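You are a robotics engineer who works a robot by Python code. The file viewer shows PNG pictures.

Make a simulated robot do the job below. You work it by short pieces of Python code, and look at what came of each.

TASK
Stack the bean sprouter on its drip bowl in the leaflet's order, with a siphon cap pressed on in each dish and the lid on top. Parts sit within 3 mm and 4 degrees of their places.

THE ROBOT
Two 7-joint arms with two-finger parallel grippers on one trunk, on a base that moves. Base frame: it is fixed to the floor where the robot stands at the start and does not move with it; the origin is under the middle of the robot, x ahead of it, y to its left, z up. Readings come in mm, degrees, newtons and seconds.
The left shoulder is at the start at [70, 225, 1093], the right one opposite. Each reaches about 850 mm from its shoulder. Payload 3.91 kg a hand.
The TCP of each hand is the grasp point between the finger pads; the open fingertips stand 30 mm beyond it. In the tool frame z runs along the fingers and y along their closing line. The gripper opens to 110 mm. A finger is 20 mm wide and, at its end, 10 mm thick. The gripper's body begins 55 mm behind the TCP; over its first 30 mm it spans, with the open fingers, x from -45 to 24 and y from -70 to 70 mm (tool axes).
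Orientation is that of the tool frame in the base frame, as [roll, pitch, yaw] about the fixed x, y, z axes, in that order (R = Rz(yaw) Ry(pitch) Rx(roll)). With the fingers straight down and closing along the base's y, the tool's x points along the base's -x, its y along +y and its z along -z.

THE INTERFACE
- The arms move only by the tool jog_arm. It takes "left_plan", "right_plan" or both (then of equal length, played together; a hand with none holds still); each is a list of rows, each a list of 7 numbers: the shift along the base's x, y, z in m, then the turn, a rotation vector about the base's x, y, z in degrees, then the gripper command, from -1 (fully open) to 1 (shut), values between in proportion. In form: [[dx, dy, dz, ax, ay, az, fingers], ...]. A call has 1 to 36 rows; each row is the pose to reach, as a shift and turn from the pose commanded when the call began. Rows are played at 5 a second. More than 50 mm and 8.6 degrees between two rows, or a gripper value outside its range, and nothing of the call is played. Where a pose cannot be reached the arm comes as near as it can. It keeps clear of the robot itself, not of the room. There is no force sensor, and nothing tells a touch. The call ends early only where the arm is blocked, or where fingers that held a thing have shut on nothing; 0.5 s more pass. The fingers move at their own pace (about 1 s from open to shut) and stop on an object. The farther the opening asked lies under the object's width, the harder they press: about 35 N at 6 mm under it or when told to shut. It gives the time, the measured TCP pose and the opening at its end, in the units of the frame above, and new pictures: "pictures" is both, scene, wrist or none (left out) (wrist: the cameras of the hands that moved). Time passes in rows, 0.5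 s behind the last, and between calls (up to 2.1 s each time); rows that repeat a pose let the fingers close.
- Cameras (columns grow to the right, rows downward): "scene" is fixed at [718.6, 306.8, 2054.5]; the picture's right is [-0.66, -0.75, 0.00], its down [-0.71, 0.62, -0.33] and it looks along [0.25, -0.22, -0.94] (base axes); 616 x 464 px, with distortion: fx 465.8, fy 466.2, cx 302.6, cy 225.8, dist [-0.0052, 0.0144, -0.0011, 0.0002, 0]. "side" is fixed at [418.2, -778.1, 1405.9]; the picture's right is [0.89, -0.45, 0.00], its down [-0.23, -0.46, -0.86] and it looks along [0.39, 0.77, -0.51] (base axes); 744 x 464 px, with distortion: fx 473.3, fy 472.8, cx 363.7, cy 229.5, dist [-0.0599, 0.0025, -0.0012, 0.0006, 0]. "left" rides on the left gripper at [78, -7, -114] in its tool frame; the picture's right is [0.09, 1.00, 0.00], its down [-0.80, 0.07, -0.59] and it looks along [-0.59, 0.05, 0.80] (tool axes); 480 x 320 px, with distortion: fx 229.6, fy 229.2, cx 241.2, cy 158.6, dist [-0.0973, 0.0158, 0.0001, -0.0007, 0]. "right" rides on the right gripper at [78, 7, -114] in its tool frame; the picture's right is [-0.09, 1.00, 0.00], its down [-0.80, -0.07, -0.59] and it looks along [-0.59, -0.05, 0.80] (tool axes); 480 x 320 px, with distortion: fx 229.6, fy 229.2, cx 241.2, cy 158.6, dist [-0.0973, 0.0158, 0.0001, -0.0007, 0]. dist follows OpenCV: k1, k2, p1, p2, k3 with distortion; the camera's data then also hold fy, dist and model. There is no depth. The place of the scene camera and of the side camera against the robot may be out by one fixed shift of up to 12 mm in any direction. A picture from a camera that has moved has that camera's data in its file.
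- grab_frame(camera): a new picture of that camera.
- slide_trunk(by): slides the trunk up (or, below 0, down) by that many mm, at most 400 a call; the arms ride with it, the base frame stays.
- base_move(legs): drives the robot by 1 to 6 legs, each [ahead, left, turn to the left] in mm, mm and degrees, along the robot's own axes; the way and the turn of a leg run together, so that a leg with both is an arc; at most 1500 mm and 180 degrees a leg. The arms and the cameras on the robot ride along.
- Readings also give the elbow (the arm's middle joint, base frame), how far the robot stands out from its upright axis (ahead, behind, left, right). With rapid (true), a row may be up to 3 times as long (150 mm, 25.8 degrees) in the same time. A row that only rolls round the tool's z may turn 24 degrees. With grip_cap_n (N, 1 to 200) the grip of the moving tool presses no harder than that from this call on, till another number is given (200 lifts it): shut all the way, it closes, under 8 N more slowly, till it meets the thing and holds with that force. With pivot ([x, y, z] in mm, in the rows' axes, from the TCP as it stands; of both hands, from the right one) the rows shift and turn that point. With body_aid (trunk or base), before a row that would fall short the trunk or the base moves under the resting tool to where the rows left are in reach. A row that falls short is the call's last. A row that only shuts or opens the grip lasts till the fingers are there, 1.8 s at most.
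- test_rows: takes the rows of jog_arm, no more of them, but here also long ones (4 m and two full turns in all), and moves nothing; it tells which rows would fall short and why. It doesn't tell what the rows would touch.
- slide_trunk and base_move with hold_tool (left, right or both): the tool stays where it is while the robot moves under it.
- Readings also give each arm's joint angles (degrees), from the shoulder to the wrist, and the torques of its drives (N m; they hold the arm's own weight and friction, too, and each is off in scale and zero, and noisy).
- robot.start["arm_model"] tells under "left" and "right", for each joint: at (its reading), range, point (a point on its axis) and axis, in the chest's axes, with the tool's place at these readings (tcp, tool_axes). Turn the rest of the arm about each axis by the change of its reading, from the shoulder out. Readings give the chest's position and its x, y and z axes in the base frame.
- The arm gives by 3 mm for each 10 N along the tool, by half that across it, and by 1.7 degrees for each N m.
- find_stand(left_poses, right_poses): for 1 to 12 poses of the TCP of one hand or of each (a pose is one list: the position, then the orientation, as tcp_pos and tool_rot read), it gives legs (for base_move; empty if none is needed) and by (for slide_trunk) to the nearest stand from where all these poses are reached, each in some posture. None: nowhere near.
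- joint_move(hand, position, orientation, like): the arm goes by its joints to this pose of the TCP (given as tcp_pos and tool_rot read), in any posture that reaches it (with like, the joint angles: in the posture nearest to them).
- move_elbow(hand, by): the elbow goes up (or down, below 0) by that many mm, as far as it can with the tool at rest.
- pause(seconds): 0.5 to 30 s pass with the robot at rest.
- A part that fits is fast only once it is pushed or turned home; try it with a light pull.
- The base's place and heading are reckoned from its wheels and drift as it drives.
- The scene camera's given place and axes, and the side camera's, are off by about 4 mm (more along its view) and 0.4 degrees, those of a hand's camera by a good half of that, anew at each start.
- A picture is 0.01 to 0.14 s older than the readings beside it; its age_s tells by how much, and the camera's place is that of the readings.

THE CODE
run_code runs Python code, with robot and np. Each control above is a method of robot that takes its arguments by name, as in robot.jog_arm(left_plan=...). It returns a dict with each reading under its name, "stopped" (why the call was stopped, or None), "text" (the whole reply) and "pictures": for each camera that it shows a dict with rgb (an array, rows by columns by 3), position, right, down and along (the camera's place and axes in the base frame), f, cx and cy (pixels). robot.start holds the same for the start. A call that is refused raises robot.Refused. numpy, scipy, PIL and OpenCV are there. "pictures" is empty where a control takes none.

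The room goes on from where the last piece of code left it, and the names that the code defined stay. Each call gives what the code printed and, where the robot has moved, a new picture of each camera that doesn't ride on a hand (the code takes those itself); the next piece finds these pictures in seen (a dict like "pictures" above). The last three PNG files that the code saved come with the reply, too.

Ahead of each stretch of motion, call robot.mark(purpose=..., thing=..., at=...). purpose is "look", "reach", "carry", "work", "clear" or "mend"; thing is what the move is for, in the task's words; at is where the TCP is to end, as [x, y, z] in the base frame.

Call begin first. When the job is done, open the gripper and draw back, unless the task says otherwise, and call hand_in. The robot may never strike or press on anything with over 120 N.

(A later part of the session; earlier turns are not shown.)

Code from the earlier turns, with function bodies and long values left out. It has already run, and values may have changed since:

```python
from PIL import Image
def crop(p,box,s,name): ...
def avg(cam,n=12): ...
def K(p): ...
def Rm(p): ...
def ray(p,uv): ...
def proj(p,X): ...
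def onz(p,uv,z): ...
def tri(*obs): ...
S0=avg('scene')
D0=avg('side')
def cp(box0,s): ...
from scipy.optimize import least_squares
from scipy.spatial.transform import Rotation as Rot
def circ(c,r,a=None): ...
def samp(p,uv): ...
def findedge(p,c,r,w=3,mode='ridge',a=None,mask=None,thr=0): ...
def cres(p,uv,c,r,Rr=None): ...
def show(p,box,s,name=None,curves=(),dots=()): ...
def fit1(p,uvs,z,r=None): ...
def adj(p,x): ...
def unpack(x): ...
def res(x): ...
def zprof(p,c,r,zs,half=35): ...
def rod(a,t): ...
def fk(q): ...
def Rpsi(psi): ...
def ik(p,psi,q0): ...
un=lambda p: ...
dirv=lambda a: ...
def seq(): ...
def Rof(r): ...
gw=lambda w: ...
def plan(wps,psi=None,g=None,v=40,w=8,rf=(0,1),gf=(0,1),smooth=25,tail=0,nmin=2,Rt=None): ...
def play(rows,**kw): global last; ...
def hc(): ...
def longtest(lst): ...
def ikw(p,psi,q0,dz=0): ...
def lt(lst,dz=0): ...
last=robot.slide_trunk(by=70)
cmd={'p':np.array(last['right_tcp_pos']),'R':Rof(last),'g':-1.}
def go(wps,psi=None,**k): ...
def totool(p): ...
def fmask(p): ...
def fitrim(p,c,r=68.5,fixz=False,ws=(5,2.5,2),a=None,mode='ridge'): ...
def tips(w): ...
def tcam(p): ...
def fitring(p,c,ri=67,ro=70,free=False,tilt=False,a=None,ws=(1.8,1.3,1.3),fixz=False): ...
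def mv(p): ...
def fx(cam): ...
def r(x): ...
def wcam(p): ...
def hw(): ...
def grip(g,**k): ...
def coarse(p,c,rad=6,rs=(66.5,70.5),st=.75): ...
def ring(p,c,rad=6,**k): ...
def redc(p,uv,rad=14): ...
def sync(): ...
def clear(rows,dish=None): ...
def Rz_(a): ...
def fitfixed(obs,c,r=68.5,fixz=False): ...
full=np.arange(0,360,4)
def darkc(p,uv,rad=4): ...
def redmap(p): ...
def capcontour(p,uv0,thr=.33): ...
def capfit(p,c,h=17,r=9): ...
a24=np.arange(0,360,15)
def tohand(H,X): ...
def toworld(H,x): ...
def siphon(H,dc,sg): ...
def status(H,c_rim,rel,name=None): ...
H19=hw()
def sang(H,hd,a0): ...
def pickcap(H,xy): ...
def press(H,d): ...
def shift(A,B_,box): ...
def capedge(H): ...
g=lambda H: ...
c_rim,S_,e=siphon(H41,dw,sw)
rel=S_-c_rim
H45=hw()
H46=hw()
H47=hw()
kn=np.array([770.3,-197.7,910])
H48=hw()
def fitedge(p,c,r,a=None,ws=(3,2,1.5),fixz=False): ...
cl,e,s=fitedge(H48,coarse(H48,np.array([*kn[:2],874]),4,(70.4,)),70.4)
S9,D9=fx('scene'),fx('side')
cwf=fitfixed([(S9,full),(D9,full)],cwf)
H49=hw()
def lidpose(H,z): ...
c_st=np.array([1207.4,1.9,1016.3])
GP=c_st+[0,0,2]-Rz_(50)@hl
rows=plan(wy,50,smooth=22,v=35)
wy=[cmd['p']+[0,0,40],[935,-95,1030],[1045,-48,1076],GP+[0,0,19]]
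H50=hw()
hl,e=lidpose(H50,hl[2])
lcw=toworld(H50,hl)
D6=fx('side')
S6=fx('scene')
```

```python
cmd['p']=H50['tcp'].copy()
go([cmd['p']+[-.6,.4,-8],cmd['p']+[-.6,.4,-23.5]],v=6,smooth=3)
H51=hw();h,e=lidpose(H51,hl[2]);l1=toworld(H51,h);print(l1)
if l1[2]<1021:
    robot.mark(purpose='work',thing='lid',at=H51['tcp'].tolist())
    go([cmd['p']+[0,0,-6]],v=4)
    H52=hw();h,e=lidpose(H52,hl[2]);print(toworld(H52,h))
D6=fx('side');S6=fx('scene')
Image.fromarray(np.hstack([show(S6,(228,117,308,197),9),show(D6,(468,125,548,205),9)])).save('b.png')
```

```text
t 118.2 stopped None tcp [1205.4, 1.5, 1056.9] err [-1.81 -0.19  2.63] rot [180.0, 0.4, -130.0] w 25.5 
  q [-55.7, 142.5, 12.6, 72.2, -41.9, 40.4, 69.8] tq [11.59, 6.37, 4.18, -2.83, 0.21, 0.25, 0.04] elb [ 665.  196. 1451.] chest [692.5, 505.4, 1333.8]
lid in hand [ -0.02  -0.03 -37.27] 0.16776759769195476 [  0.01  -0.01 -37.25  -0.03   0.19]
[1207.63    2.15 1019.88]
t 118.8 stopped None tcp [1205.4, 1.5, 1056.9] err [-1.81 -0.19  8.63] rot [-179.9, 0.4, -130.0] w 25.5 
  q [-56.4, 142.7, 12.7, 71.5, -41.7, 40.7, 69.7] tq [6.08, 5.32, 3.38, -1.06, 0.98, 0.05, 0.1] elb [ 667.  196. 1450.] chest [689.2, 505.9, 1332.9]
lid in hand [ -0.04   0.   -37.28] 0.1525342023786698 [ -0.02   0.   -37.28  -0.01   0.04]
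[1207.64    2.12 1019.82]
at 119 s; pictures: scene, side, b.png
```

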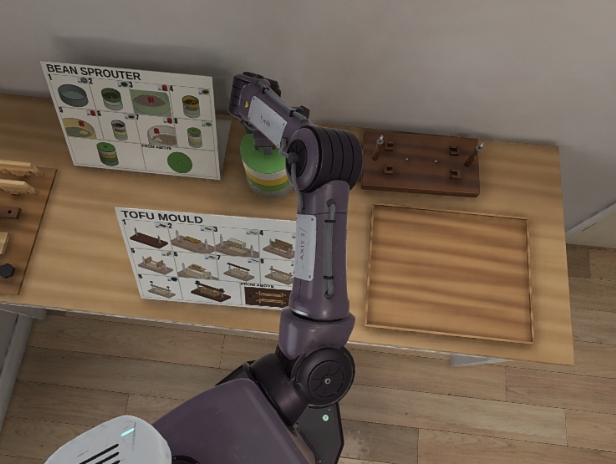

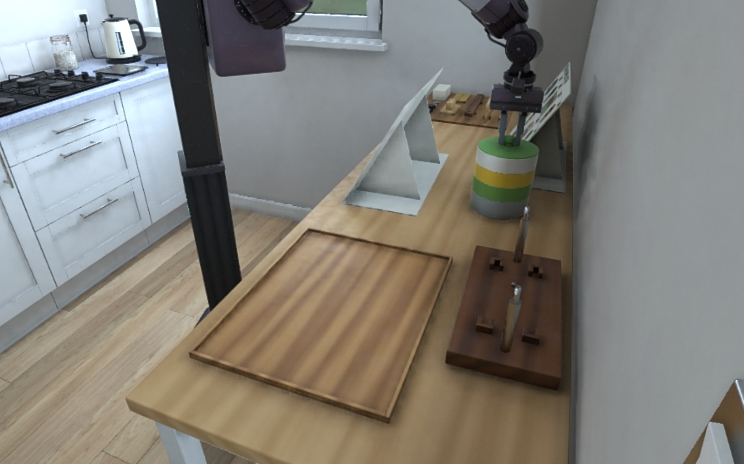

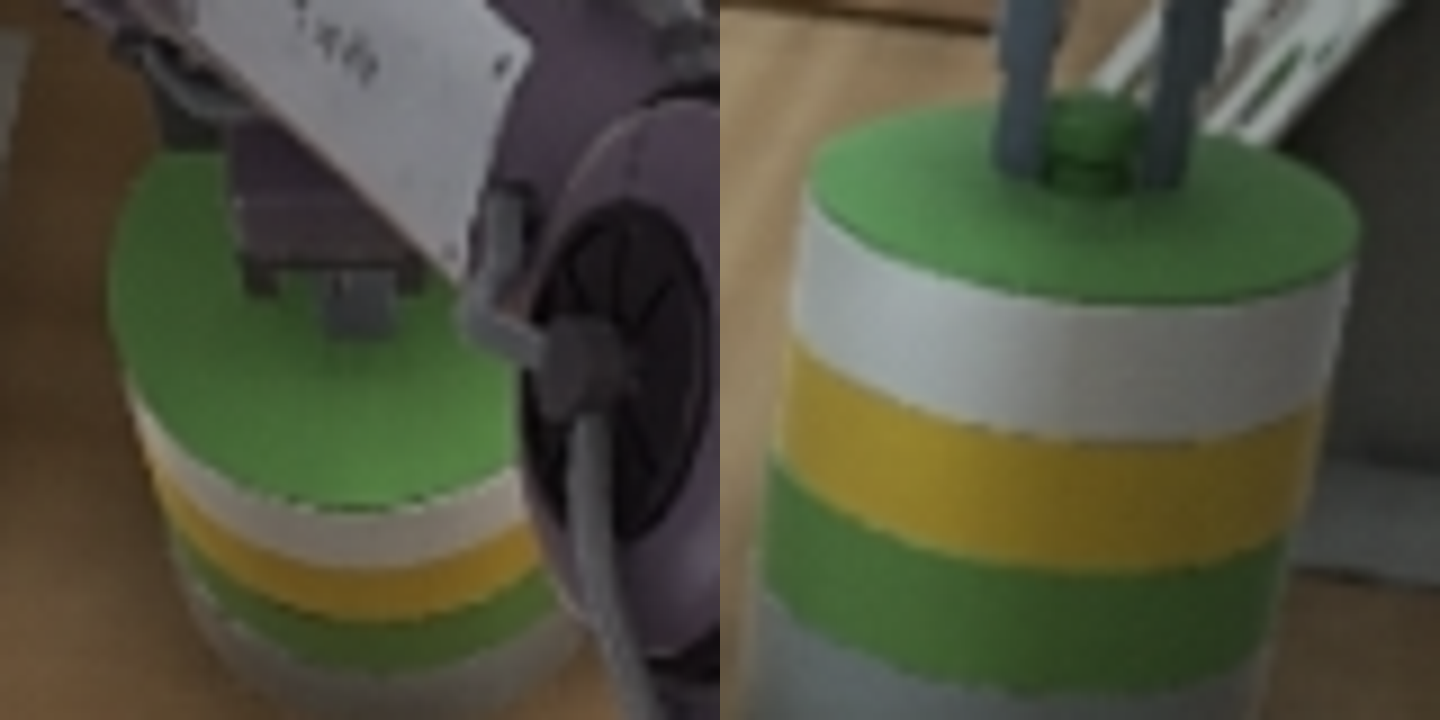

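```python
END=np.array([1000.,-90,1150])
robot.mark(purpose='clear',thing='lid',at=END.tolist())
play([[0,0,.004,0,0,0,1],[0,0,.008,0,0,0,1],[0,0,.008,0,0,0,gw(50)]])
assert last['right_gripper_width']>40
cmd['p']=hw()['tcp'].copy()
go([cmd['p']+[0,0,50],END],g=-1.,gf=(.2,1),smooth=20,v=35)
SF,DF=fx('scene'),fx('side')
c=np.array([1207.6,.6,1019.3])
for it in range(2):
    eS=findedge(SF,c,70.4,1.6,'edge');eD=findedge(DF,c,70.4,1.6,'edge',a=np.r_[70:140:3,280:360:3])
    c=least_squares(lambda x:np.r_[cres(SF,eS,x,70.4),cres(DF,eD,x,70.4)],c,loss='cauchy',f_scale=.3).x
print('lid',c)
for n,z in(('bowl foot',861.5),('green/bowl',908),('yellow/green',944.2),('white/yellow',980.2)):
    c=np.array([1207,1,z]);eS=findedge(SF,c,70.4,1.6,'edge',a=np.r_[90:205:3]);eD=findedge(DF,c,70.4,1.8,'edge',a=np.r_[160:265:3])
    print(n,least_squares(lambda x:np.r_[cres(SF,eS,x,70.4),cres(DF,eD,x,70.4),(x[2]-z)*3],c,loss='cauchy',f_scale=.3).x)
Image.fromarray(np.hstack([show(SF,(228,117,313,202),8),show(DF,(463,135,548,220),8)])).save('a.png')
Image.fromarray(np.hstack([show(S0,(0,40,616,380),1.2),show(SF,(0,40,616,380),1.2)])).save('b.png')
for n,b in(('tofu leaflet',(120,210,260,295)),('leaflet',(50,65,200,170))): print(n,shift(S0,SF,b))
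print('mould',shift(D0,DF,(450,300,560,385)),'tray',shift(D0,DF,(370,400,400,425)))
```

```text
t 120.2 stopped None tcp [1205.4, 2.2, 1054.6] err [-1.81  0.51 -1.67] rot [180.0, 0.4, -130.0] w 50.6 
  q [-55.4, 142.1, 12.6, 72.9, -41.9, 39.9, 69.9] tq [15.26, 6.52, 4.3, -6.01, 0.08, 0.05, -0.04] elb [ 660.  195. 1455.] chest [693.2, 505.3, 1333.2]
t 122.8 stopped None tcp [999.5, -90.1, 1149.7] err [-0.5 -0.1 -0.3] rot [-179.9, 0.5, -130.1] w 110.0 
  q [0.5, 127.8, -25.5, 97.8, -59.4, 34.4, 44.1] tq [6.13, 15.46, 6.35, -4.71, 0.0, -0.04, 0.01] elb [ 485.   97. 1512.] chest [692.3, 504.8, 1332.4]
lid [1208.5     0.41 1019.11]
bowl foot [1208.16    0.87  859.78]
green/bowl [1207.12    0.74  908.  ]
yellow/green [1207.82    0.38  944.18]
white/yellow [1207.38    0.79  980.9 ]
tofu leaflet [-0.01 -0.01]
leaflet [0.01 0.02]
mould [ 0.1  -0.07] tray [-0.03 -0.01]
at 123 s; pictures: scene, side, a.png, b.png
```

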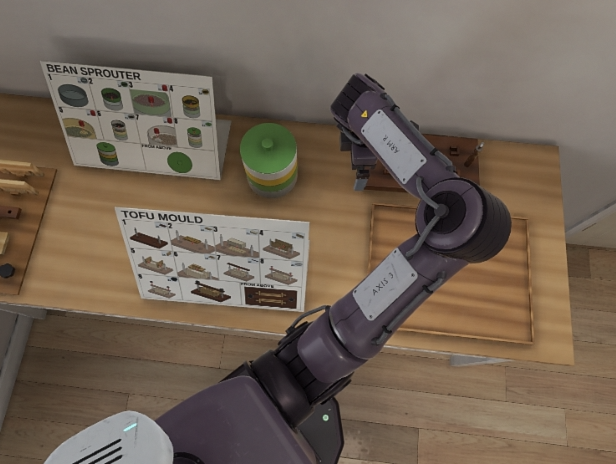

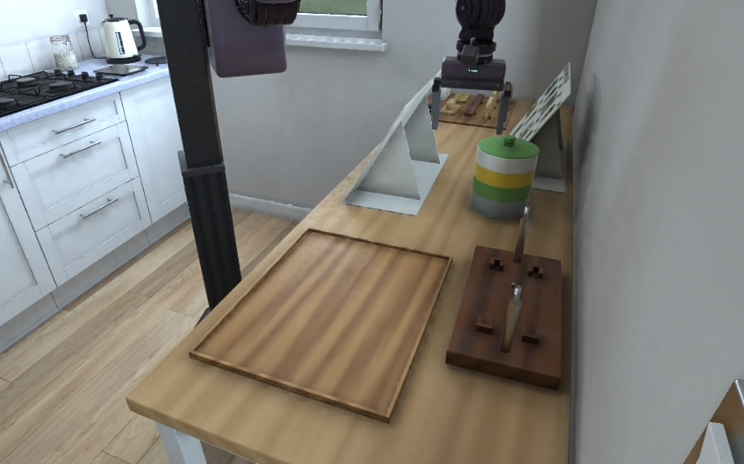

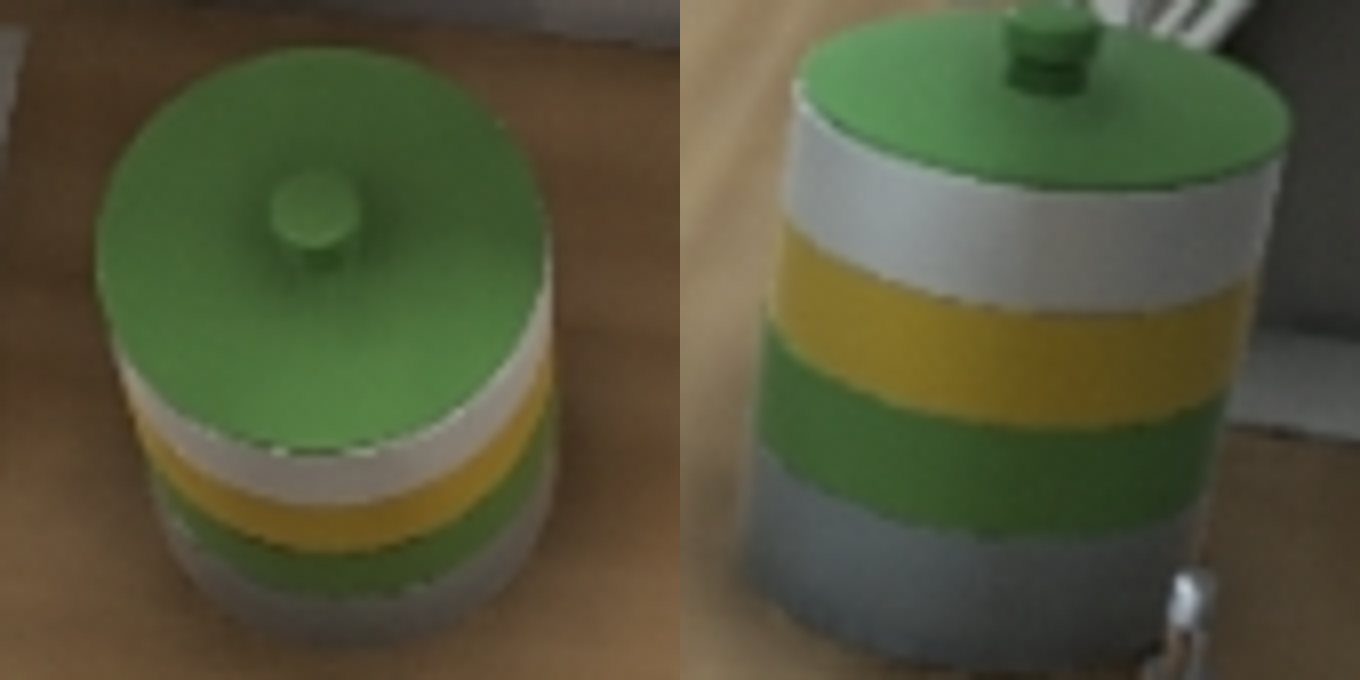

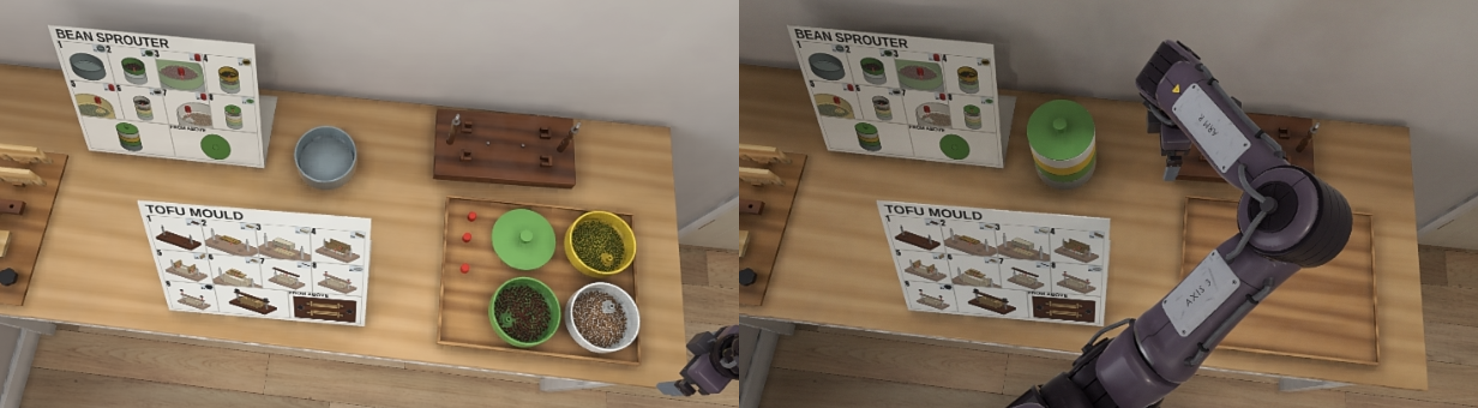

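Request:
hand_in()

```text
Handed in.
```

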